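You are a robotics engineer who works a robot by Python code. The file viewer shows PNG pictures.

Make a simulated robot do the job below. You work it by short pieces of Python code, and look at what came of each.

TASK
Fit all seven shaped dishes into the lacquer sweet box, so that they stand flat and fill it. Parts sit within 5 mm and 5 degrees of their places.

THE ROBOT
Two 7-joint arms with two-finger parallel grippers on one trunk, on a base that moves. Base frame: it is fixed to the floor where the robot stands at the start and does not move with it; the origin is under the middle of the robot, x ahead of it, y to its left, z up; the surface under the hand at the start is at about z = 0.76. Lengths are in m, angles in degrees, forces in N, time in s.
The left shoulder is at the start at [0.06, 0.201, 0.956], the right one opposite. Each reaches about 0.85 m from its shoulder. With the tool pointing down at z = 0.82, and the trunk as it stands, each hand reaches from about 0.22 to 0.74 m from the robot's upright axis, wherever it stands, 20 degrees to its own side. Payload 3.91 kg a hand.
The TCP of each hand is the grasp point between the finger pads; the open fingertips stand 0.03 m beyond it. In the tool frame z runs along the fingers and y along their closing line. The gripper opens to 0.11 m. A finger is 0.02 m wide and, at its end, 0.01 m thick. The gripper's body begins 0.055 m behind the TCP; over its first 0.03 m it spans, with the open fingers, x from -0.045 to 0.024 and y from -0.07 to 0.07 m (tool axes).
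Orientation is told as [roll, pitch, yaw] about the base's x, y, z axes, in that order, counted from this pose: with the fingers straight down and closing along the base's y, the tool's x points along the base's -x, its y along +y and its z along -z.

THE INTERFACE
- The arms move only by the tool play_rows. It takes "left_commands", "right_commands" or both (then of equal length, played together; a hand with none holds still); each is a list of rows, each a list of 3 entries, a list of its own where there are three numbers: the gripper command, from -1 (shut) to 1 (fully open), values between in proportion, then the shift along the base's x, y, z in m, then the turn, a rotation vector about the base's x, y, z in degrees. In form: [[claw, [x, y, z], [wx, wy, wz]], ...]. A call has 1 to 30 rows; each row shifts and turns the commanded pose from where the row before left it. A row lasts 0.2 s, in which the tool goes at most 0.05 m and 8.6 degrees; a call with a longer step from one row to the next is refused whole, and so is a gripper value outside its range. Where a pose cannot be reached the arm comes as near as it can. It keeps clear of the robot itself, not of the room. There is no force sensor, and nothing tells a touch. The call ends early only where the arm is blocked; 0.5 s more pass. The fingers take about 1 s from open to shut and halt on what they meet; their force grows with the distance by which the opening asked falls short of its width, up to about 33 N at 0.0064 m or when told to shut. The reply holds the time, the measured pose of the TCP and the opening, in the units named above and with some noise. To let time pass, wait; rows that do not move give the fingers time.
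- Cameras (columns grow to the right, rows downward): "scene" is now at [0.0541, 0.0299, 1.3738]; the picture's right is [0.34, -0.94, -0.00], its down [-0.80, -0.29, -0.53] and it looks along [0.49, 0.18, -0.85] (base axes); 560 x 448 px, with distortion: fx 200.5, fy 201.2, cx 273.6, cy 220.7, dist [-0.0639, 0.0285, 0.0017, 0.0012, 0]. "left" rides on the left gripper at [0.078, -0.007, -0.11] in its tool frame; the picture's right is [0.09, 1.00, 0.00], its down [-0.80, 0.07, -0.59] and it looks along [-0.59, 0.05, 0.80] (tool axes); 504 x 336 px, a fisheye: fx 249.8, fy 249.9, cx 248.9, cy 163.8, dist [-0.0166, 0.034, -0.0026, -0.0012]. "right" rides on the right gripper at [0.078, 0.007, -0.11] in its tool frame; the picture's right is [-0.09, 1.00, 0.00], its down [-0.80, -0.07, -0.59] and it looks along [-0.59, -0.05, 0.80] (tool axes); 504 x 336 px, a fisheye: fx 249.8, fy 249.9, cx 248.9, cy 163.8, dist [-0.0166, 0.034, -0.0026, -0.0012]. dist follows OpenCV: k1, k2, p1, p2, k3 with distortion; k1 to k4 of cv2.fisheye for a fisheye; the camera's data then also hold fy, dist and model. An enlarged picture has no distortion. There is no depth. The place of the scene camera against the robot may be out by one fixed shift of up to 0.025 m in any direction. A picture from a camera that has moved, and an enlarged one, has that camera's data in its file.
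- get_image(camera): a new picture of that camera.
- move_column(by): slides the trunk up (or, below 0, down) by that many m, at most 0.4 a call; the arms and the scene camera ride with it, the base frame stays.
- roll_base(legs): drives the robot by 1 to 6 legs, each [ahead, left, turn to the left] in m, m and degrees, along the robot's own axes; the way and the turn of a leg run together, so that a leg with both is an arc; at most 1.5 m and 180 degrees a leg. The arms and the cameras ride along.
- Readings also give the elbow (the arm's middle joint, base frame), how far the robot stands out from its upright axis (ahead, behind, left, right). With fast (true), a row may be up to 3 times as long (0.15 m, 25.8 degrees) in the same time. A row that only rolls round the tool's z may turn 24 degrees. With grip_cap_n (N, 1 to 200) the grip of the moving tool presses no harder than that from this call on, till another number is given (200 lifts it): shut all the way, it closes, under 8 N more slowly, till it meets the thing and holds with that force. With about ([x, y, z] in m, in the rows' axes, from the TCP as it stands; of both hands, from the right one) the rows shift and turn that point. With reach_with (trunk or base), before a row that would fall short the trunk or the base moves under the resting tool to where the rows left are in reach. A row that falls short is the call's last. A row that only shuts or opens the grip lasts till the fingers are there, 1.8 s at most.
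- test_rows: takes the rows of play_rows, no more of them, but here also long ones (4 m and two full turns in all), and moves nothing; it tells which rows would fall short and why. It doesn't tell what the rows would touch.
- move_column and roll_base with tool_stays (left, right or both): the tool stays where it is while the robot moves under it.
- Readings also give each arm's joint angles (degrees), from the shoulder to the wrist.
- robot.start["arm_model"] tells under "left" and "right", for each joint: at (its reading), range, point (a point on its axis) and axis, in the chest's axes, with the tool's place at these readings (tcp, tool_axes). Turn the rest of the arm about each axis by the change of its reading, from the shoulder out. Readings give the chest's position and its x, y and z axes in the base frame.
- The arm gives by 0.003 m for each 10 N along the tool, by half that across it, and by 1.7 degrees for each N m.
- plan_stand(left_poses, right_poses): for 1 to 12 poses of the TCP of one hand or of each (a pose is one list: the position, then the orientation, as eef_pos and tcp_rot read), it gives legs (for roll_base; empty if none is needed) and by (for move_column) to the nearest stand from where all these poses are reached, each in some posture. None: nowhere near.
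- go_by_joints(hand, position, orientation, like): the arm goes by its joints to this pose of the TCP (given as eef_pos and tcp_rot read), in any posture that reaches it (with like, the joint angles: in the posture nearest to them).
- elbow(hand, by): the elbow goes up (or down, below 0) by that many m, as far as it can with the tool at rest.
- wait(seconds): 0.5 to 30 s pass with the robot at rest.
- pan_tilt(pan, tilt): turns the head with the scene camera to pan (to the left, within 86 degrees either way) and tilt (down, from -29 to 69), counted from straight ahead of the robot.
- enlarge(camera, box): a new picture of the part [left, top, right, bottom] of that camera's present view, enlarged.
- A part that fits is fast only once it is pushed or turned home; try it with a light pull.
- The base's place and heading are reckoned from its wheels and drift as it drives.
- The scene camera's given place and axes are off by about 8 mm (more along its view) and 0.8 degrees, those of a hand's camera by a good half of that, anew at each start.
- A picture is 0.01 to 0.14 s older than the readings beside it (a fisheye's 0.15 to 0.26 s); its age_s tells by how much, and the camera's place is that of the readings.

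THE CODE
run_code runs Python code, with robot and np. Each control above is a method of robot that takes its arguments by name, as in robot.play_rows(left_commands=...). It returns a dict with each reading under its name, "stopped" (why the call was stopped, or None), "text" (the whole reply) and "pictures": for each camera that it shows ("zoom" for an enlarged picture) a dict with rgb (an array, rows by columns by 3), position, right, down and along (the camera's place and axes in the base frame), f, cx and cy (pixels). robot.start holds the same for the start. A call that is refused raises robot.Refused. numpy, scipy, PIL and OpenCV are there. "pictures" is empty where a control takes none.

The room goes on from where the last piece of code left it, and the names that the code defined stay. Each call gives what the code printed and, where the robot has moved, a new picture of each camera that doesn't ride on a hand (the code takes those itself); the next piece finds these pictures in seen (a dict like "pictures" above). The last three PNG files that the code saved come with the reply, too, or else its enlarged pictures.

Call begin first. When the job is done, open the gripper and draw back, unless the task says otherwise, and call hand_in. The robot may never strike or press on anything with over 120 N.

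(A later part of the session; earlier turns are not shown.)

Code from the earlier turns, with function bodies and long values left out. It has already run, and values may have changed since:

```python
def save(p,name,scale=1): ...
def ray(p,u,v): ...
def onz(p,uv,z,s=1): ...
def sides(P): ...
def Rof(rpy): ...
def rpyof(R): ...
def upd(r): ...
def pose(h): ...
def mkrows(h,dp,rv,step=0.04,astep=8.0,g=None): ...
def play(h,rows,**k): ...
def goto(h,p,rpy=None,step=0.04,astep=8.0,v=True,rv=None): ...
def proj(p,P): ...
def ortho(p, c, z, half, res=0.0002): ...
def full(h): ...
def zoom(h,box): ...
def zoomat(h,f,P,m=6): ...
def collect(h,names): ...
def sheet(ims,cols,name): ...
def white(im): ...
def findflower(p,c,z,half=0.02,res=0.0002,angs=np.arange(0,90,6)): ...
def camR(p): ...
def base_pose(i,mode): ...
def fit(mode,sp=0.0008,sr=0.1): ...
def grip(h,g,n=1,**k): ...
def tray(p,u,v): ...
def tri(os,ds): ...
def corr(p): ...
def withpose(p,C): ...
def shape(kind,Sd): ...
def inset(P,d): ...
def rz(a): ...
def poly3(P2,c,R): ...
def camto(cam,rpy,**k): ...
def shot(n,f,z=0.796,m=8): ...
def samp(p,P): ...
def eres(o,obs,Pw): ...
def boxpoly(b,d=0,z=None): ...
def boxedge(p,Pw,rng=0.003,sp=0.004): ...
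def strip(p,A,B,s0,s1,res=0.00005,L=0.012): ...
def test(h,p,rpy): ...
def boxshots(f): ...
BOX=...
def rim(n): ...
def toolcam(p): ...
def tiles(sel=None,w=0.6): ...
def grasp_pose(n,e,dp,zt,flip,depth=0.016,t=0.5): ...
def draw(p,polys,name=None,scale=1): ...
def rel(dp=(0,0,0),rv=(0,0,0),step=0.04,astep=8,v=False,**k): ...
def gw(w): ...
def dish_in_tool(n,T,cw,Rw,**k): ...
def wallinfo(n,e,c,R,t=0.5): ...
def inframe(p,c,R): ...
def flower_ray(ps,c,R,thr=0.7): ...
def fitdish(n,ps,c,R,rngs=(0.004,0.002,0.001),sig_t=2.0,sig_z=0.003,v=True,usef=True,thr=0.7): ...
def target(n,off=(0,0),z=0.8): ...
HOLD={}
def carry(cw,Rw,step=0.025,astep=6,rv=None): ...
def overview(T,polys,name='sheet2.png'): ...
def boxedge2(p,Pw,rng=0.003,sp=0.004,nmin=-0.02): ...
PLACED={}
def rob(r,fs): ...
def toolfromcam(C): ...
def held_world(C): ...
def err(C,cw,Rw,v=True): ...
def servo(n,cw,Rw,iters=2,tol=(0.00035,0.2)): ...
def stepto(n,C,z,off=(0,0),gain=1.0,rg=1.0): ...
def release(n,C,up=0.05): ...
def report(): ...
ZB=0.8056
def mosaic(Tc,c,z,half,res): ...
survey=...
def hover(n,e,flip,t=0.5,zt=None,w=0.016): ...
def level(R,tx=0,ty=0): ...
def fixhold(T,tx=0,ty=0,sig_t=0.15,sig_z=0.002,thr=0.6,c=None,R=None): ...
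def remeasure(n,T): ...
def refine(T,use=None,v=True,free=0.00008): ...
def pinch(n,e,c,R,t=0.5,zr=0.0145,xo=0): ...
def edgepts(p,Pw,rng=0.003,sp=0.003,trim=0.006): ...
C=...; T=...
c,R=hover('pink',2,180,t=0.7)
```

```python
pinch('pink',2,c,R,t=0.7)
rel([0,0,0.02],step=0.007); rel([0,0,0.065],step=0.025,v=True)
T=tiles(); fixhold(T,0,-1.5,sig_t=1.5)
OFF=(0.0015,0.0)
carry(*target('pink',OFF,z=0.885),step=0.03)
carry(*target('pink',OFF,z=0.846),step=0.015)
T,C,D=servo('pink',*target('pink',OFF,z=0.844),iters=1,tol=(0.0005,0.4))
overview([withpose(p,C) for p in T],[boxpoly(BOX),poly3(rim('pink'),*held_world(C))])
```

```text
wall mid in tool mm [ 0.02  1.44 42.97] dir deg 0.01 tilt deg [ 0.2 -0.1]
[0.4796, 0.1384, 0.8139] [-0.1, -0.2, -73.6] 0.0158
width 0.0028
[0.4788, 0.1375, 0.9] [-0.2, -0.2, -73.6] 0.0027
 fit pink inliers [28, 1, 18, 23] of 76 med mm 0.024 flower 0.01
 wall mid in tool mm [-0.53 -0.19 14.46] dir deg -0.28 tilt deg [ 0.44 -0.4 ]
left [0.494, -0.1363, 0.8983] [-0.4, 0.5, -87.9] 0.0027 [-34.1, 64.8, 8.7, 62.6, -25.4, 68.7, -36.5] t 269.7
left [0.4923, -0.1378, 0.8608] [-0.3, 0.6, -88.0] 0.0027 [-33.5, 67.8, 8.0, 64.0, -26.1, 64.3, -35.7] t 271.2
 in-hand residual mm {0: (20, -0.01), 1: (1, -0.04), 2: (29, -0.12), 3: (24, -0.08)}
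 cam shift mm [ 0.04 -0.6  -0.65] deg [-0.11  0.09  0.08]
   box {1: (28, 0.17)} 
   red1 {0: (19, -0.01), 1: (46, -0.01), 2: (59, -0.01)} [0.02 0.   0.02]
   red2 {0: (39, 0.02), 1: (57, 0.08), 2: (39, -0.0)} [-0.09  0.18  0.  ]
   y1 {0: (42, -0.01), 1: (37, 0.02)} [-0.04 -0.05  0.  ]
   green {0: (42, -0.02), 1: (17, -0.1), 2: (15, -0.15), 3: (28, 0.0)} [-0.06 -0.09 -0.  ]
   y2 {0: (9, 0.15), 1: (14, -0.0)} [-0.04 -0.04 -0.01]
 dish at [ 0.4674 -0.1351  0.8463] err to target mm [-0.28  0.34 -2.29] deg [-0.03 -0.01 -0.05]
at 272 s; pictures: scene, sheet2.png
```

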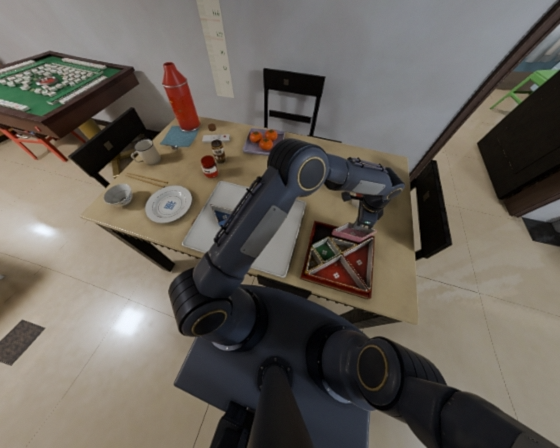

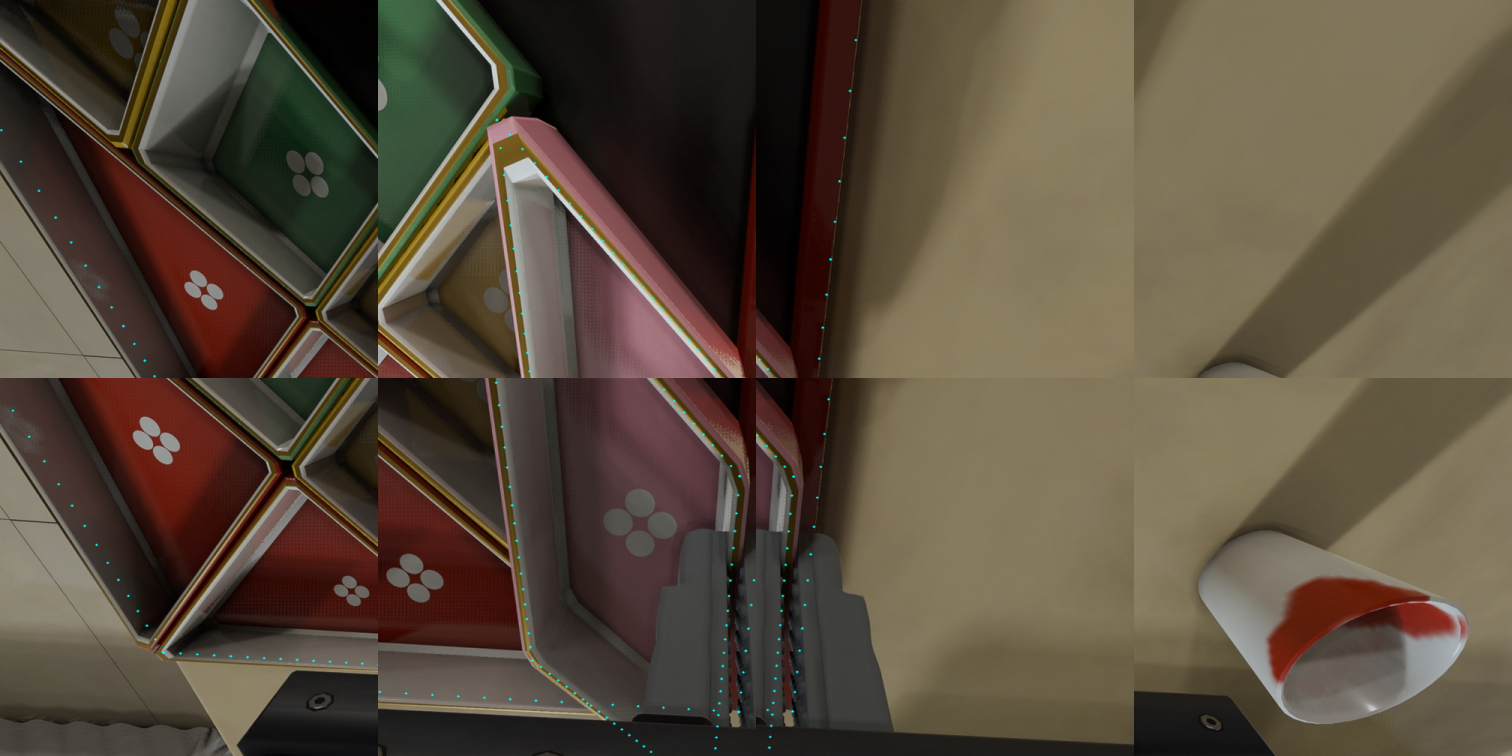

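```python
T,C,D=stepto('pink',C,0.823,off=(0.001,-0.0003),gain=0.8,rg=0.5)
T,C,D=stepto('pink',C,0.821,off=(-0.0009,-0.0009),gain=0.9,rg=0.5)
overview([withpose(p,C) for p in T],[boxpoly(BOX),poly3(rim('pink'),*held_world(C))])
```

```text
in-hand residual mm {0: (22, -0.01), 1: (1, -0.07), 2: (30, -0.18), 3: (24, -0.1)}
 cam shift mm [ 0.77  0.01 -0.77] deg [-0.06  0.09  0.03]
   box {1: (27, 0.08)} 
   red1 {0: (20, -0.01), 1: (39, -0.02), 2: (34, -0.04)} [ 0.01 -0.02  0.04]
   red2 {0: (34, 0.02), 1: (52, 0.09), 2: (23, -0.0)} [-0.09  0.16  0.01]
   y1 {0: (40, 0.05), 1: (31, 0.11), 2: (33, 0.53)} [ 0.03 -0.03  0.01]
   green {0: (39, -0.02), 1: (16, -0.16), 2: (11, -0.2), 3: (29, 0.0)} [-0.09 -0.11 -0.01]
   y2 {0: (1, 0.26), 1: (10, 0.03)} [ 0.   -0.01 -0.  ]
 dish at [ 0.4662 -0.1355  0.8232] err to target mm [ 0.37  0.48 -0.2 ] deg [-0.04  0.01 -0.05]
 in-hand residual mm {0: (22, -0.01), 1: (1, -0.1), 2: (28, -0.21), 3: (24, -0.11)}
 cam shift mm [ 0.09  0.14 -0.72] deg [-0.03  0.13  0.07]
   box {1: (28, 0.1)} 
   red1 {0: (18, 0.01), 1: (38, -0.02), 2: (34, -0.03)} [ 0.01 -0.02  0.03]
   red2 {0: (33, 0.04), 1: (51, 0.09), 2: (21, 0.01)} [-0.08  0.17  0.01]
   y1 {0: (41, 0.01), 1: (27, 0.05), 2: (33, 0.02)} [-0.03 -0.05 -0.02]
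   green {0: (40, -0.02), 1: (15, -0.14), 2: (11, -0.17), 3: (29, 0.0)} [-0.07 -0.1  -0.01]
   y2 {0: (1, 0.26), 1: (10, 0.01)} [-0.   -0.01 -0.  ]
 dish at [ 0.4648 -0.1354  0.8211] err to target mm [-0.09 -0.3  -0.14] deg [-0.05 -0.01 -0.05]
at 275 s; pictures: scene, sheet2.png
```

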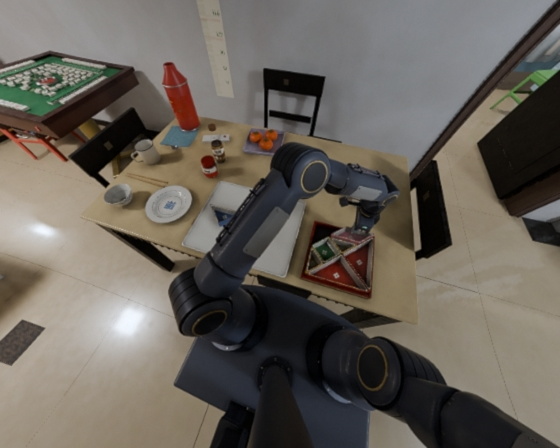

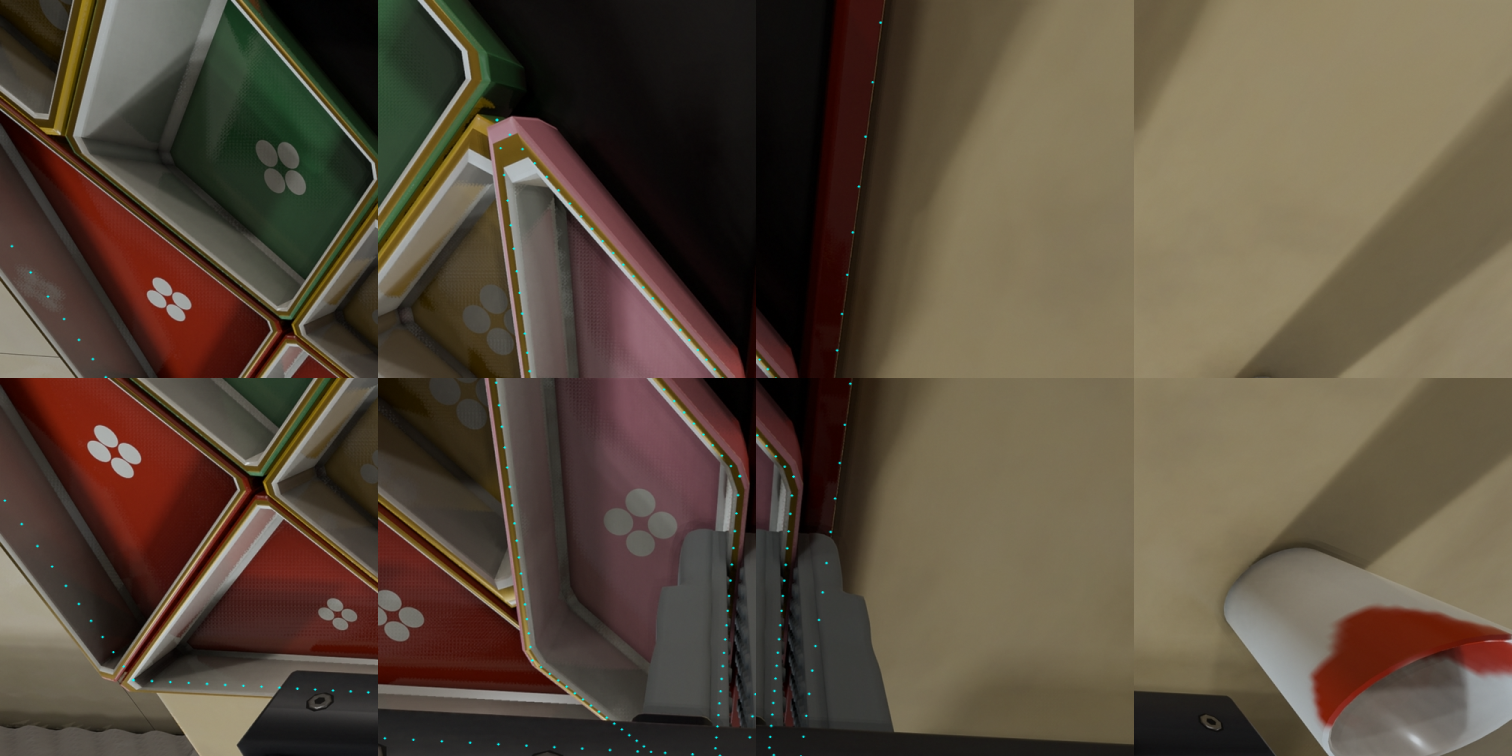

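```python
T,C,D=stepto('pink',C,0.812,off=(-0.0009,-0.0009),gain=0.8,rg=0.3)
c,R=held_world(C)
if c[2]<0.8135:
    T,C,D=stepto('pink',C,0.8052,off=(-0.0009,-0.0009),gain=0.6,rg=0.3)
    c,R=held_world(C)
    if c[2]<0.8070:
        release('pink',C); T,C=survey()
```

```text
in-hand residual mm {0: (21, -0.02), 1: (1, -0.12), 2: (27, -0.25), 3: (24, -0.12)}
 cam shift mm [ 0.53  0.44 -0.63] deg [-0.03  0.06  0.03]
   box {1: (27, 0.11)} 
   red1 {0: (22, 0.0), 1: (35, -0.02), 2: (23, -0.04)} [ 0.01 -0.01  0.02]
   red2 {0: (41, 0.06), 1: (50, 0.09), 2: (21, 0.02)} [-0.06  0.17  0.04]
   y1 {0: (39, -0.02), 1: (27, 0.04), 2: (31, -0.04)} [-0.07 -0.07 -0.  ]
   green {0: (36, -0.02), 1: (13, -0.16), 2: (9, -0.2), 3: (29, 0.01)} [-0.07 -0.1  -0.01]
   y2 {1: (4, 0.03)} [ 0.01 -0.01  0.  ]
 dish at [ 0.4652 -0.1356  0.8121] err to target mm [-0.45 -0.1  -0.14] deg [-0.03  0.02 -0.05]
 in-hand residual mm {0: (24, -0.03), 1: (1, -0.03), 2: (31, -0.11), 3: (24, -0.03)}
 cam shift mm [ 0.43  0.32 -0.9 ] deg [-0.08  0.1   0.07]
   box {1: (26, 0.14)} 
   red1 {0: (12, -0.0), 1: (22, -0.02), 2: (16, -0.05)} [ 0.01 -0.01  0.02]
   red2 {0: (25, 0.24), 1: (48, 0.1), 2: (22, 0.0)} [-0.06  0.18  0.02]
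   y1 {0: (37, -0.02), 1: (24, 0.04), 2: (30, -0.05)} [-0.08 -0.08 -0.01]
   green {0: (36, -0.02), 1: (12, -0.17), 2: (9, -0.18), 3: (29, 0.02)} [-0.07 -0.1  -0.01]
   y2 {} [0. 0. 0.]
 dish at [ 0.4644 -0.1352  0.8057] err to target mm [ 0.27 -0.5  -0.52] deg [ 0.08 -0.13  0.01]
0.0136
 cam shift mm [1.11 1.07 0.57] deg [ 0.04  0.07 -0.09]
   box {0: (111, -0.01), 1: (44, 0.01), 2: (57, -0.07), 3: (60, 0.0)} 
   red1 {0: (56, 0.0), 1: (70, -0.01), 2: (74, -0.01)} [ 0.02 -0.06  0.01]
   red2 {0: (44, 0.01), 1: (62, 0.01), 2: (90, 0.0)} [ 0.02 -0.03  0.  ]
   y1 {0: (27, 0.0), 1: (19, 0.03), 2: (34, 0.02)} [ 0.   -0.06 -0.  ]
   green {0: (26, 0.06), 1: (20, 0.04), 2: (31, 0.05), 3: (41, 0.01)} [ 0.01 -0.05  0.01]
   y2 {0: (18, 0.15), 1: (28, 0.11), 2: (32, 0.1)} [ 0.01 -0.03  0.  ]
   pink {0: (36, 0.03), 1: (5, 0.02), 2: (29, 0.03), 3: (29, -0.0)} [ 0.24  0.3  -0.22]
red1 off mm [-0.93  0.01] deg 0.04
red2 off mm [-0.86 -0.73] deg -0.07
y1 off mm [-1.47 -0.66] deg 0.11
green off mm [-0.48  0.49] deg 0.36
y2 off mm [-1.19 -0.66] deg 0.36
pink off mm [-0.9 -0.1] deg -0.23
at 285 s; pictures: scene, a.png
```

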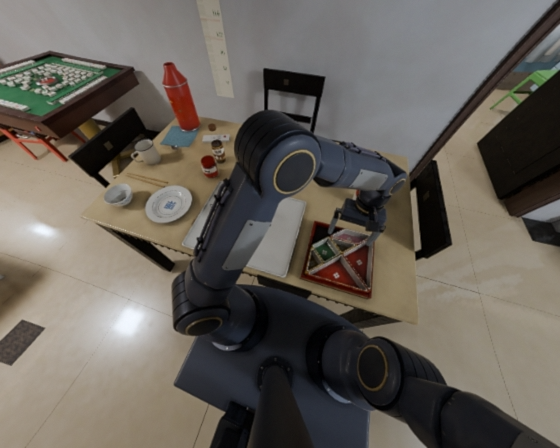

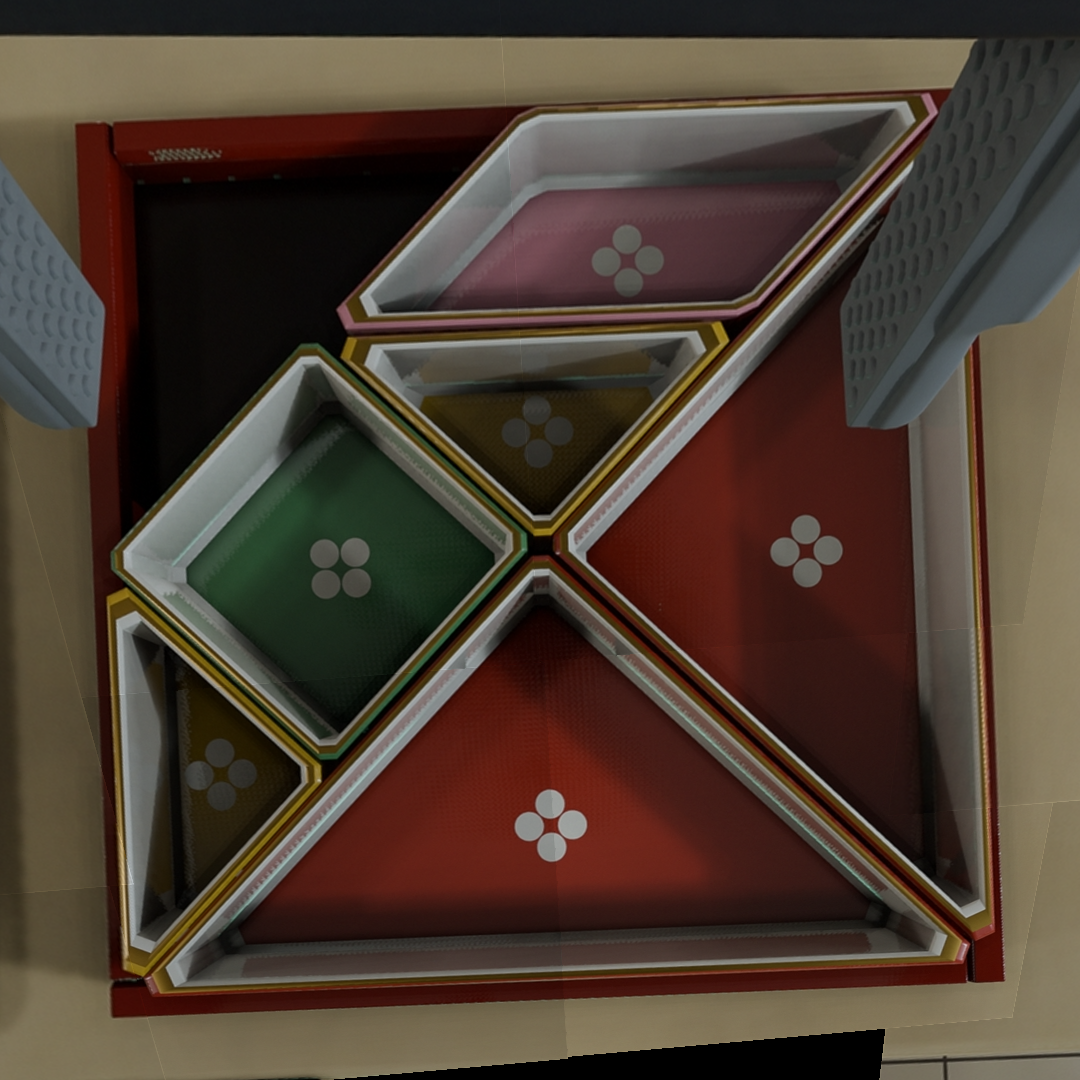

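```python
c,R=hover('blue',0,180,t=0.63)
```

```text
[0.3753 0.3958 0.8127] 47.291862339891566
left [0.3754, 0.3958, 0.9212] [-0.1, 0.0, 47.2] 0.0164 [-4.9, 17.1, -36.4, 107.7, -9.5, 48.7, 23.4] t 288.6
left [0.3756, 0.3988, 0.8412] [0.0, 0.1, 47.2] 0.0164 [2.2, 28.3, -34.5, 110.5, -2.2, 34.7, 17.0] t 289.8
 fit blue inliers [21, 56, 52] of 129 med mm 0.013 flower 0.02
 wall mid in tool mm [ 1.18 -0.91 42.97] dir deg -0.18 tilt deg [-0.02 -0.3 ]
at 290 s; pictures: scene, sheet2.png
```

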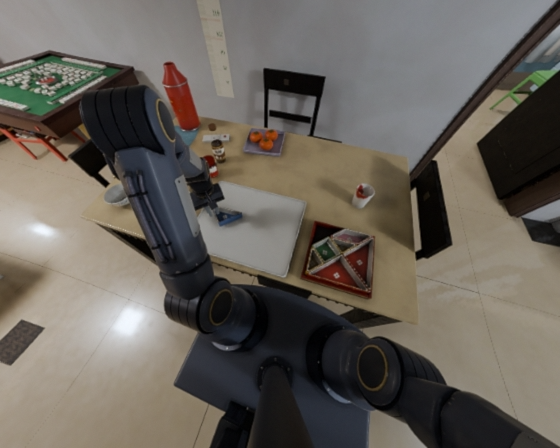

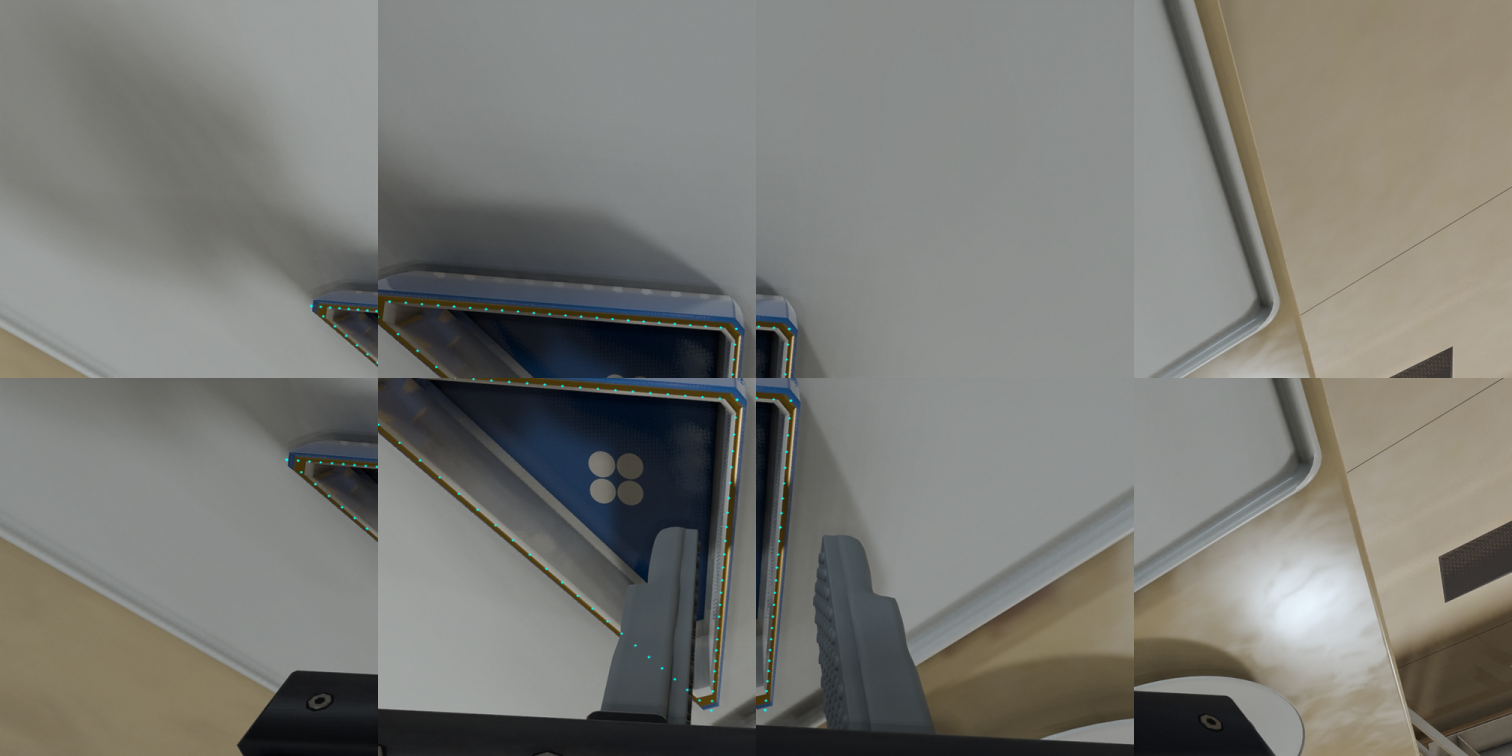

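```python
pinch('blue',0,c,R,t=0.63)
rel([0,0,0.02],step=0.007); rel([0,0,0.065],step=0.025,v=True)
T=tiles(); fixhold(T,0,-2.0,sig_t=1.5)
OFF=(0.0018,0.0018)
carry(*target('blue',OFF,z=0.885),step=0.03)
T=tiles(); fixhold(T,np.degrees(HOLD['R'][0,2]),np.degrees(HOLD['R'][1,2]),sig_t=0.7,sig_z=0.0005)
carry(*target('blue',OFF,z=0.846),step=0.015)
T,C,D=servo('blue',*target('blue',OFF,z=0.844),iters=1,tol=(0.0005,0.4))
overview([withpose(p,C) for p in T],[boxpoly(BOX),poly3(rim('blue'),*held_world(C))])
```

```text
wall mid in tool mm [ 1.18 -0.91 42.97] dir deg -0.18 tilt deg [-0.02 -0.3 ]
[0.3746, 0.3953, 0.8138] [-0.1, 0.0, 47.0] 0.0164
width 0.0023
[0.3756, 0.3946, 0.8993] [-0.1, 0.1, 47.1] 0.0028
 fit blue inliers [6, 69, 37] of 118 med mm 0.019 flower 0.02
 wall mid in tool mm [-0.43 -0.89 14.5 ] dir deg -0.17 tilt deg [ 0.01 -3.01]
left [0.4886, -0.0343, 0.899] [-3.0, 0.0, -87.8] 0.0028 [-25.8, 53.3, 5.9, 78.8, -22.9, 62.9, -44.3] t 300.2
 fit blue inliers [17, 73, 34] of 131 med mm 0.038 flower 0.02
 wall mid in tool mm [-0.02 -0.83 14.32] dir deg -0.26 tilt deg [ 0.42 -2.91]
left [0.4898, -0.0344, 0.8595] [-3.1, 0.5, -87.8] 0.0028 [-25.1, 57.3, 4.8, 79.4, -24.0, 58.6, -43.7] t 301.8
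 in-hand residual mm {0: (24, -0.0), 1: (70, 0.08), 2: (34, -0.0)}
 cam shift mm [ 0.38 -0.02 -0.69] deg [-0.04 -0.01  0.02]
   box {1: (11, 0.27)} 
   red1 {0: (1, -0.33), 1: (25, -0.75), 2: (74, -0.03)} [ 0.05 -0.03 -0.04]
   red2 {0: (2, 0.88), 1: (3, 0.93)} [-0.    0.01  0.  ]
   y1 {0: (19, 0.33), 1: (4, 0.15), 2: (11, 0.38)} [-0.04  0.08  0.01]
   green {0: (12, -0.06), 1: (4, -0.76), 2: (30, 0.0), 3: (20, 0.02)} [-0.04 -0.   -0.02]
   y2 {0: (34, 0.03), 1: (27, -0.03), 2: (54, -0.02)} [-0.06 -0.06 -0.07]
   pink {0: (2, 0.58)} [-0.01 -0.    0.  ]
 dish at [ 0.4549 -0.032   0.8449] err to target mm [-0.85 -0.56 -0.95] deg [-0.05 -0.13  0.35]
 in-hand residual mm {0: (24, -0.0), 1: (70, 0.08), 2: (34, -0.0)}
 cam shift mm [ 0.37 -0.26 -0.34] deg [-0.05  0.05  0.05]
   box {1: (11, 0.22), 3: (1, 0.5)} 
   red1 {0: (1, -0.23), 1: (22, -0.73), 2: (74, -0.03)} [ 0.06 -0.02 -0.07]
   red2 {0: (1, 0.78), 1: (3, 0.92)} [-0.01  0.01  0.01]
   y1 {0: (19, 0.36), 1: (4, 0.19), 2: (11, 0.38)} [-0.05  0.08  0.01]
   green {0: (12, -0.04), 1: (5, 0.98), 2: (32, 0.01), 3: (20, 0.03)} [-0.04  0.   -0.01]
   y2 {0: (35, 0.03), 1: (28, -0.02), 2: (54, -0.02)} [-0.06 -0.06 -0.07]
   pink {0: (3, 0.08)} [-0.01 -0.    0.  ]
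 dish at [ 0.4535 -0.032   0.8444] err to target mm [ 0.59 -0.47 -0.45] deg [-0.06 -0.07 -0.17]
at 304 s; pictures: scene, sheet2.png
```

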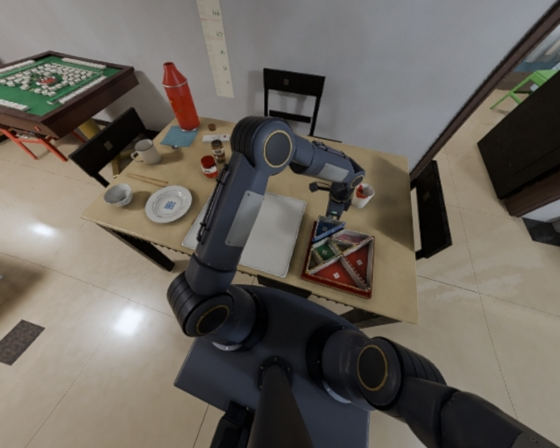

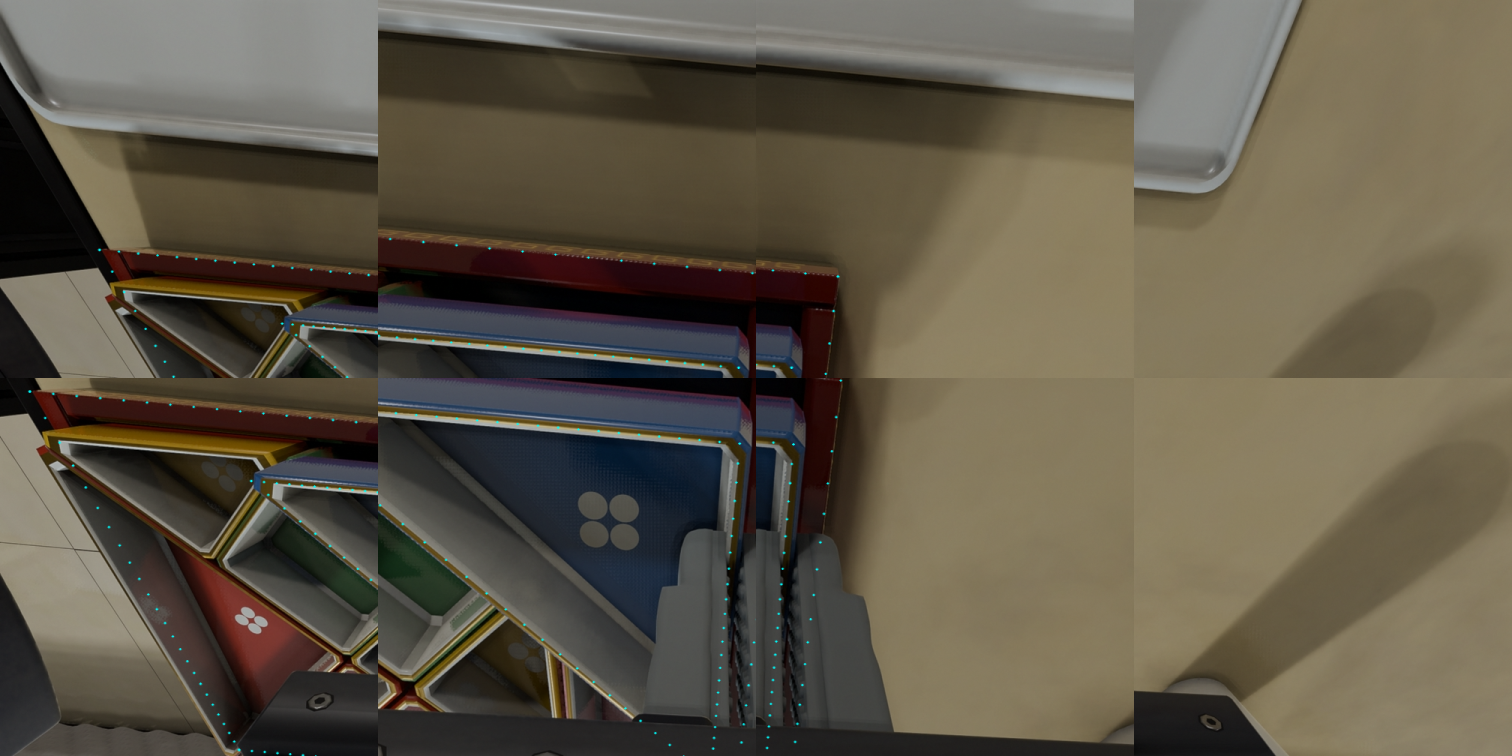

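```python
T,C,D=stepto('blue',C,0.823,off=(0.0013,0.0013),gain=0.8,rg=0.5)
T,C,D=stepto('blue',C,0.821,off=(-0.0002,-0.0002),gain=0.9,rg=0.5)
overview([withpose(p,C) for p in T],[boxpoly(BOX),poly3(rim('blue'),*held_world(C))])
```

```text
in-hand residual mm {0: (24, -0.0), 1: (70, 0.09), 2: (34, -0.0)}
 cam shift mm [ 0.07 -0.41 -0.22] deg [-0.02  0.    0.04]
   box {1: (9, 0.62)} 
   red1 {1: (16, -0.73), 2: (61, -0.02)} [ 0.04 -0.01 -0.04]
   red2 {} [ 0.  0. -0.]
   y1 {0: (20, 0.2), 2: (9, 0.81)} [-0.07  0.1   0.01]
   green {0: (7, 0.09), 2: (30, 0.01), 3: (20, 0.03)} [ 0.   -0.05  0.01]
   y2 {0: (31, 0.04), 1: (30, 0.01), 2: (53, 0.0)} [-0.02 -0.04 -0.07]
   pink {0: (1, 0.09)} [-0.01 -0.    0.01]
 dish at [ 0.4531 -0.0318  0.8231] err to target mm [ 0.54 -1.27 -0.13] deg [-0.1  -0.07 -0.17]
 in-hand residual mm {0: (24, 0.0), 1: (70, 0.09), 2: (34, -0.0)}
 cam shift mm [ 0.75 -0.24 -0.57] deg [-0.02 -0.03  0.02]
   box {1: (9, 0.56)} 
   red1 {1: (15, -0.72), 2: (56, -0.03)} [ 0.05 -0.01 -0.04]
   red2 {} [ 0. -0. -0.]
   y1 {0: (21, 0.25), 2: (10, 0.75)} [-0.06  0.11  0.01]
   green {0: (6, 0.05), 2: (32, 0.01), 3: (20, 0.05)} [-0.02 -0.05  0.01]
   y2 {0: (30, 0.04), 1: (31, -0.01), 2: (52, -0.01)} [-0.05 -0.04 -0.06]
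   pink {0: (2, -0.25)} [-0. -0.  0.]
 dish at [ 0.4524 -0.0343  0.8211] err to target mm [-0.22 -0.32 -0.12] deg [-0.09 -0.03 -0.17]
at 307 s; pictures: scene, sheet2.png
```

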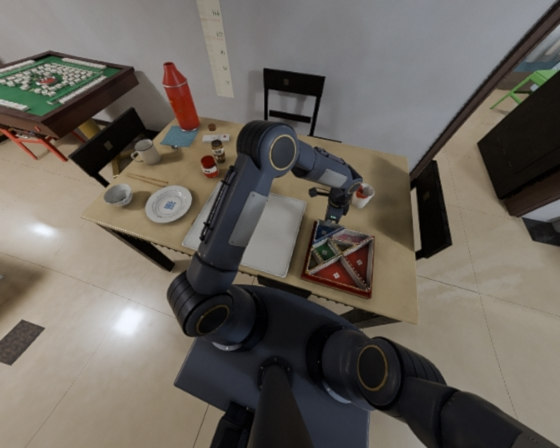

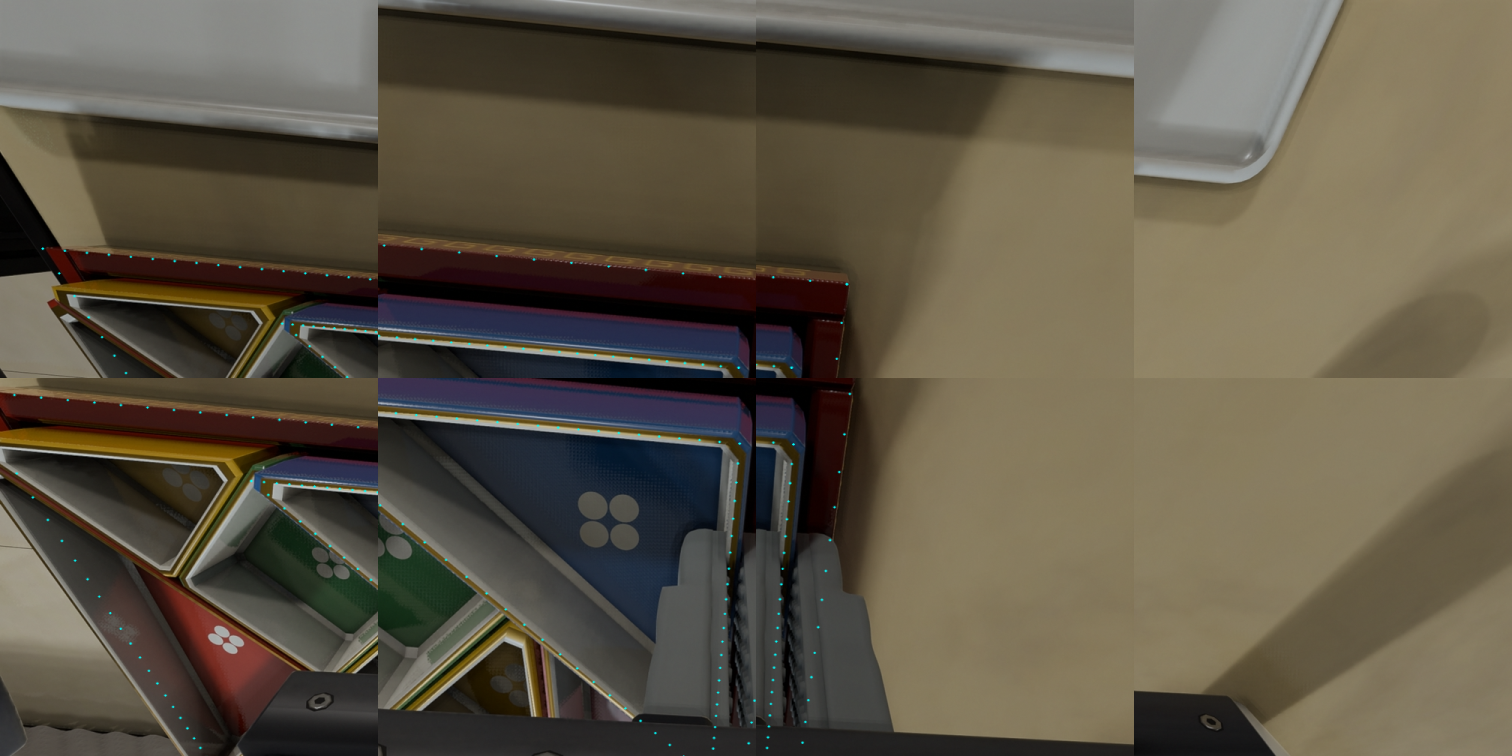

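```python
T,C,D=stepto('blue',C,0.812,off=(-0.0003,-0.0003),gain=0.8,rg=0.3)
c,R=held_world(C)
if c[2]<0.8135:
    T,C,D=stepto('blue',C,0.8052,off=(-0.0003,-0.0003),gain=0.6,rg=0.3)
    c,R=held_world(C)
    if c[2]<0.8070:
        release('blue',C); T,C=survey()
```

```text
in-hand residual mm {0: (24, 0.0), 1: (70, 0.1), 2: (34, -0.0)}
 cam shift mm [-0.55 -0.25 -0.7 ] deg [-0.01 -0.01 -0.05]
   box {1: (10, 0.14)} 
   red1 {1: (15, 0.0), 2: (47, -0.01)} [ 0.03  0.   -0.06]
   red2 {} [ 0.  0. -0.]
   y1 {0: (16, 0.57), 2: (7, 0.44)} [-0.02  0.06  0.  ]
   green {1: (4, -0.59), 2: (30, 0.0), 3: (17, 0.04)} [-0.04 -0.03 -0.  ]
   y2 {0: (26, 0.01), 1: (29, -0.04), 2: (48, -0.05)} [-0.06 -0.07 -0.07]
   pink {0: (1, -0.0), 3: (10, 0.16)} [ 0.04  0.04 -0.04]
 dish at [ 0.4517 -0.0348  0.8117] err to target mm [0.34 0.13 0.32] deg [ 0.27  0.09 -0.1 ]
 in-hand residual mm {0: (24, 0.01), 1: (70, 0.12), 2: (34, -0.01)}
 cam shift mm [ 0.06 -0.08 -1.16] deg [-0.01 -0.06 -0.02]
   box {1: (8, 0.35), 3: (1, 0.18)} 
   red1 {1: (17, -0.03), 2: (42, -0.01)} [ 0.02 -0.   -0.03]
   red2 {} [ 0.  0. -0.]
   y1 {0: (12, 0.49), 2: (5, 0.62)} [-0.03  0.05  0.01]
   green {0: (2, -0.03), 1: (32, -0.01), 2: (29, -0.0), 3: (18, 0.01)} [-0.03 -0.04 -0.02]
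   y2 {0: (23, 0.03), 1: (28, -0.03), 2: (46, -0.03)} [-0.06 -0.04 -0.06]
   pink {0: (1, -0.08), 3: (8, 0.16)} [ 0.04  0.03 -0.05]
 dish at [ 0.452  -0.0349  0.8059] err to target mm [ 0.06  0.17 -0.66] deg [ 0.25  0.08 -0.13]
0.0136
 cam shift mm [ 0.96  0.73 -0.88] deg [-0.02 -0.    0.08]
   box {0: (110, -0.0), 1: (16, 0.0), 2: (59, -0.03), 3: (60, 0.01)} 
   red1 {0: (56, 0.01), 1: (70, 0.0), 2: (73, 0.0)} [ 0.03  0.01 -0.01]
   red2 {0: (45, 0.01), 1: (61, 0.0), 2: (86, -0.0)} [ 0.02 -0.02 -0.01]
   y1 {0: (26, 0.0), 1: (19, 0.03), 2: (34, 0.02)} [ 0.04 -0.02 -0.01]
   green {0: (26, 0.07), 1: (20, 0.05), 2: (30, 0.05), 3: (39, 0.02)} [ 0.05 -0.   -0.01]
   y2 {0: (18, 0.16), 1: (28, 0.11), 2: (32, 0.11)} [ 0.05  0.03 -0.02]
   pink {0: (37, 0.04), 1: (4, -0.0), 2: (29, 0.03), 3: (28, -0.0)} [ 0.02 -0.01 -0.01]
   blue {0: (33, 0.01), 1: (20, 0.01), 2: (49, 0.0)} [ 0.18  0.11 -0.22]
red1 off mm [-0.9   0.02] deg 0.03
red2 off mm [-0.85 -0.75] deg -0.08
y1 off mm [-1.43 -0.68] deg 0.1
green off mm [-0.43  0.48] deg 0.35
y2 off mm [-1.14 -0.63] deg 0.34
pink off mm [-0.88 -0.11] deg -0.25
blue off mm [-0.19 -0.36] deg -0.09
at 317 s; pictures: scene, a.png
```

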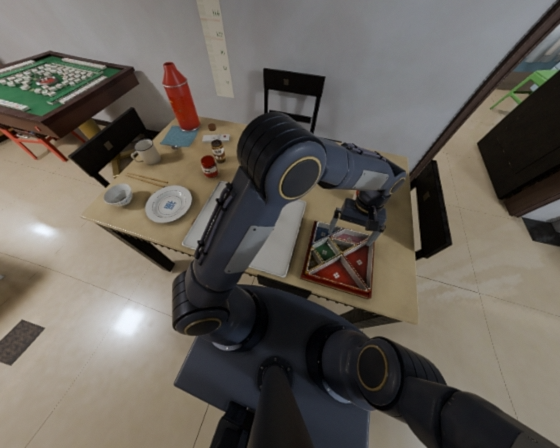

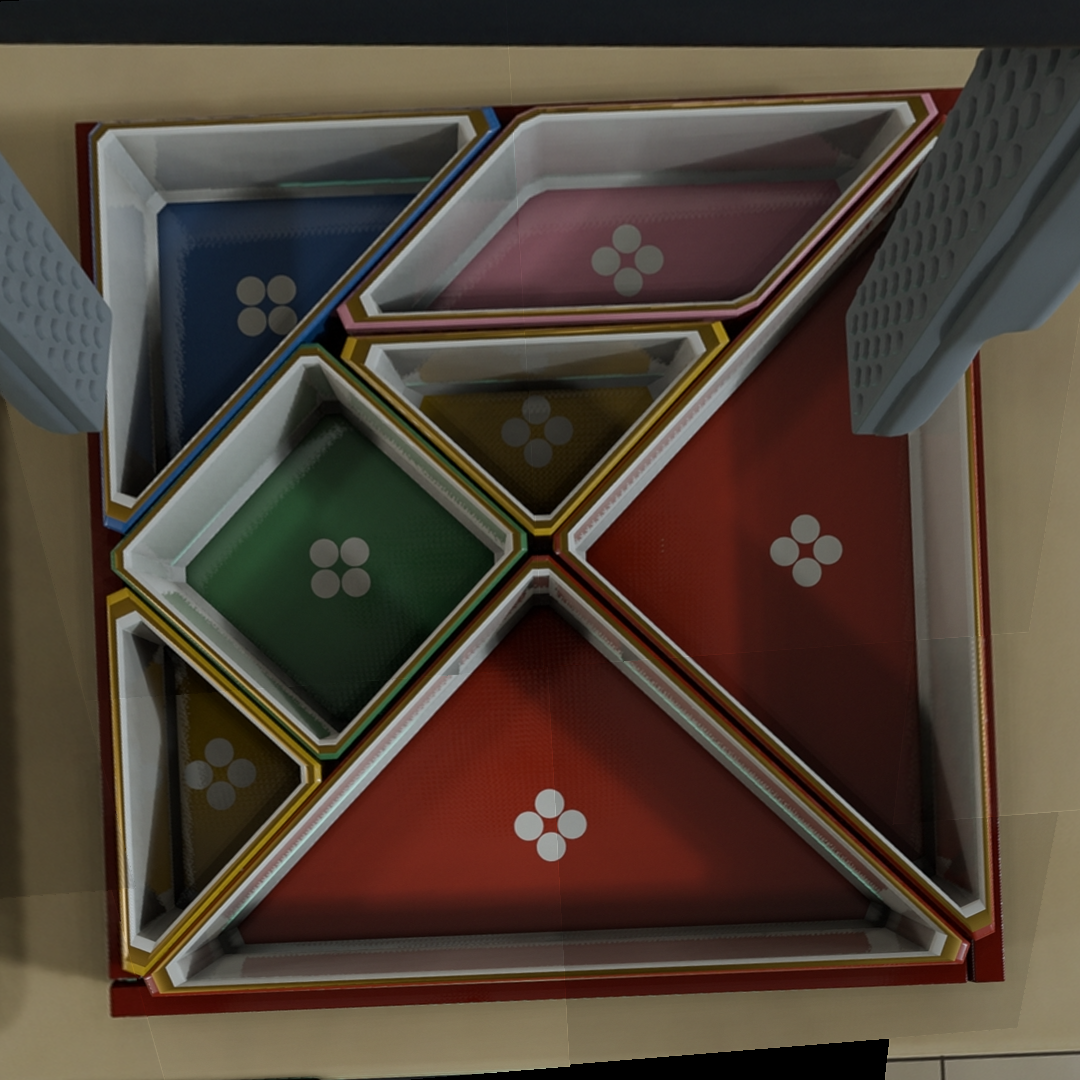

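```python
camto([0.385,0.13,1.03],[0,-12,-90]); T=tiles(); C2,D=refine(T)
f=full('left'); z=zoomat('left',corr(f),np.vstack([boxpoly(BOX),boxpoly(BOX,z=ZB)]),4); save(z,'b0.png',2)
for n in PLACED:
    c,R=fitdish(n,[withpose(p,C2) for p in T],[*PLACED[n][:2],ZB],rz(PLACED[n][2]),rngs=(0.0015,0.001),sig_t=2,sig_z=0.003,v=False,usef=False); print(n,round(c[2],4),np.degrees(R[:2,2]).round(2))
goto('left',[0.40,0.30,1.10],[0,0,0])
s=full('scene'); save(zoomat('scene',s,boxpoly(BOX),12),'z.png',1.6)
save(zoom('scene',[70,50,430,320]),'a.png',1.8)
```

```text
left [0.394, 0.0262, 0.9308] [-0.3, -12.3, -89.9] 0.1101 [-17.7, 30.1, 9.6, 109.9, -16.6, 45.1, -51.4] t 320.4
 cam shift mm [0.7  0.27 0.51] deg [ 0.1  -0.05  0.04]
   box {1: (53, -0.05), 3: (20, -0.18)} 
   red1 {0: (29, 1.11), 1: (34, 0.35), 2: (45, 0.03)} [0.07 0.06 0.14]
   red2 {0: (12, 0.21), 1: (6, 0.92)} [0.04 0.07 0.  ]
   y1 {0: (27, 0.13), 1: (23, 0.11), 2: (27, 0.42)} [-0.01  0.03  0.03]
   green {0: (29, -0.02), 1: (28, 0.12), 2: (20, -0.08), 3: (8, 0.16)} [0.07 0.01 0.01]
   y2 {0: (22, 0.32), 1: (19, 0.08), 2: (58, 0.15)} [-0.04  0.08  0.07]
   pink {0: (11, 0.02), 1: (12, 0.05), 2: (25, 0.06), 3: (19, -0.03)} [ 0.02 -0.05  0.07]
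   blue {0: (29, -0.0), 1: (35, -0.04), 2: (32, 0.1)} [-0.12 -0.21  0.07]
red1 0.8084 [ 0.54 -0.17]
red2 0.8056 [ 0.01 -0.14]
y1 0.8088 [-0.88 -0.56]
green 0.8065 [ 0.34 -0.45]
y2 0.8069 [1.32 0.29]
pink 0.8055 [0.06 0.14]
blue 0.8057 [-0.03  0.08]
left [0.4014, 0.3002, 1.0994] [0.1, 0.2, -0.1] 0.1101 [-10.3, 5.4, -10.9, 92.0, -19.3, 83.1, 1.8] t 325.1
at 325 s; pictures: scene, b0.png, z.png, a.png
```

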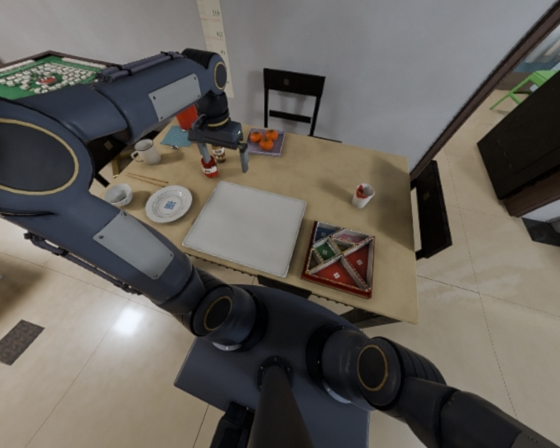

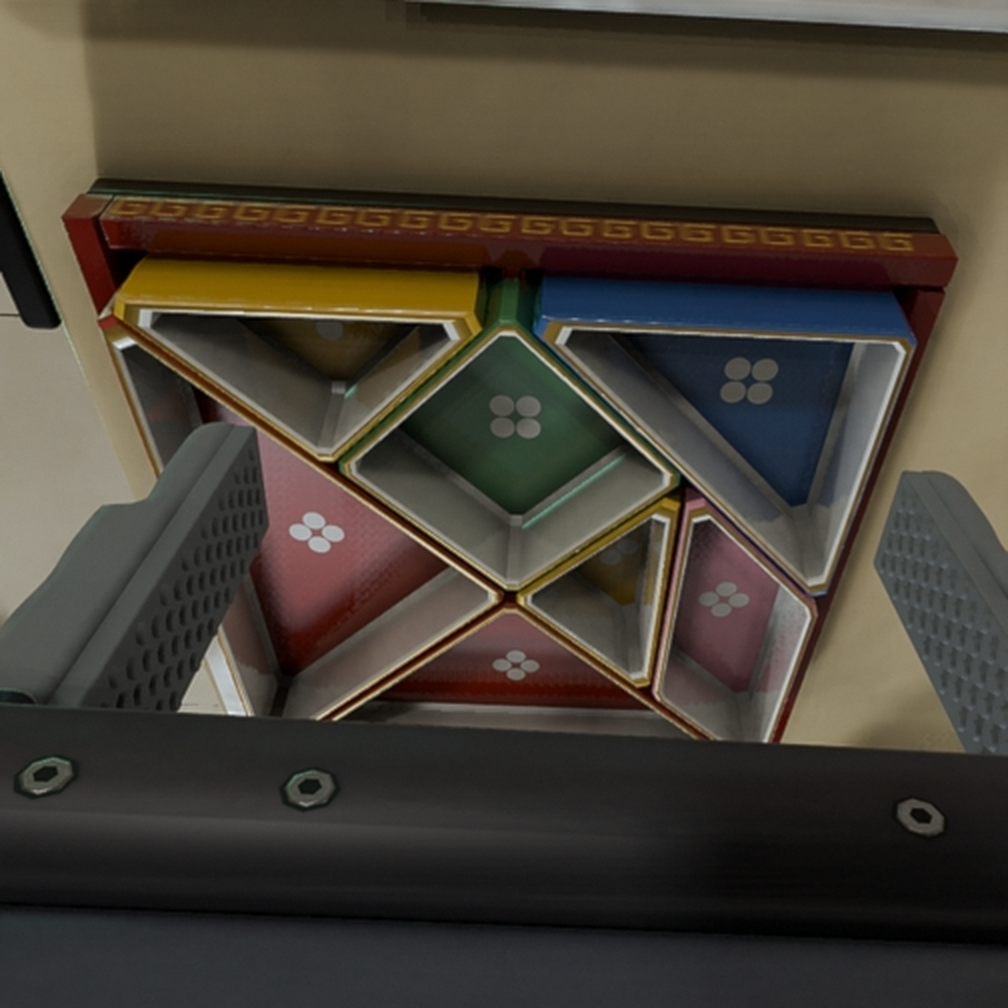

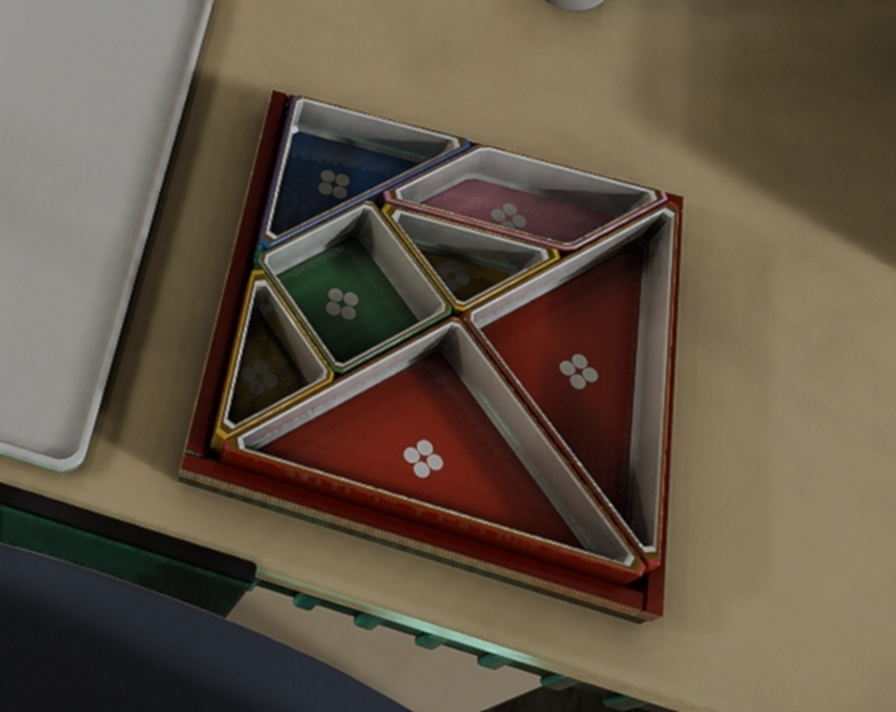

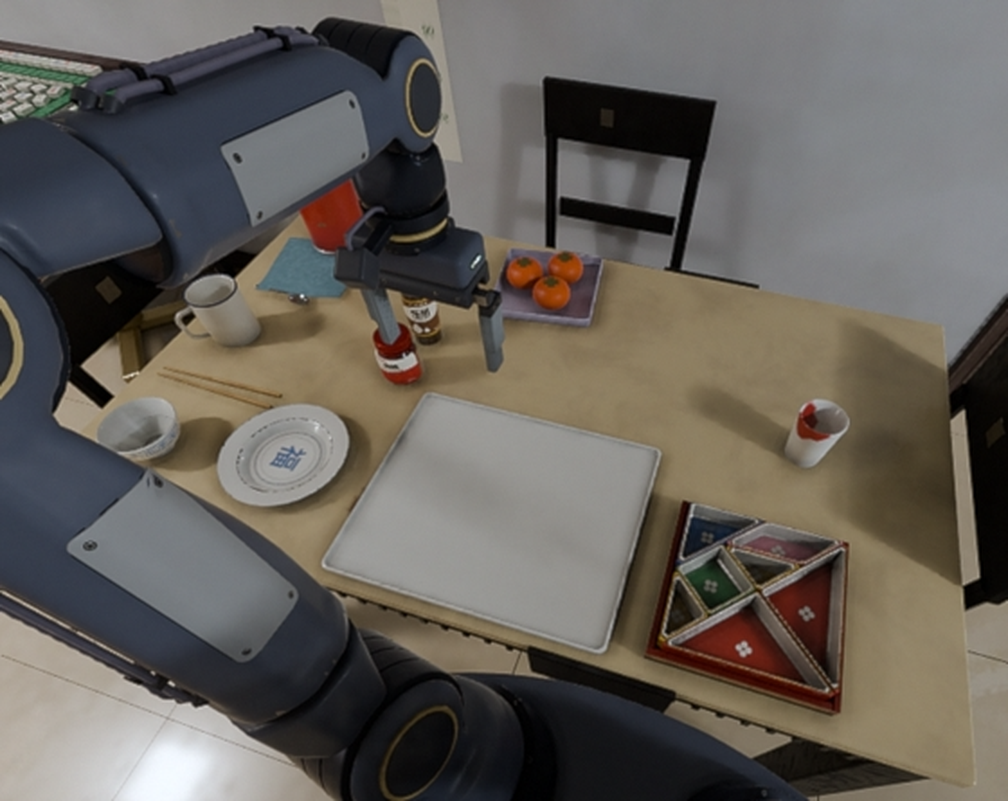

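Request:
hand_in()

```text
Handed in.
```

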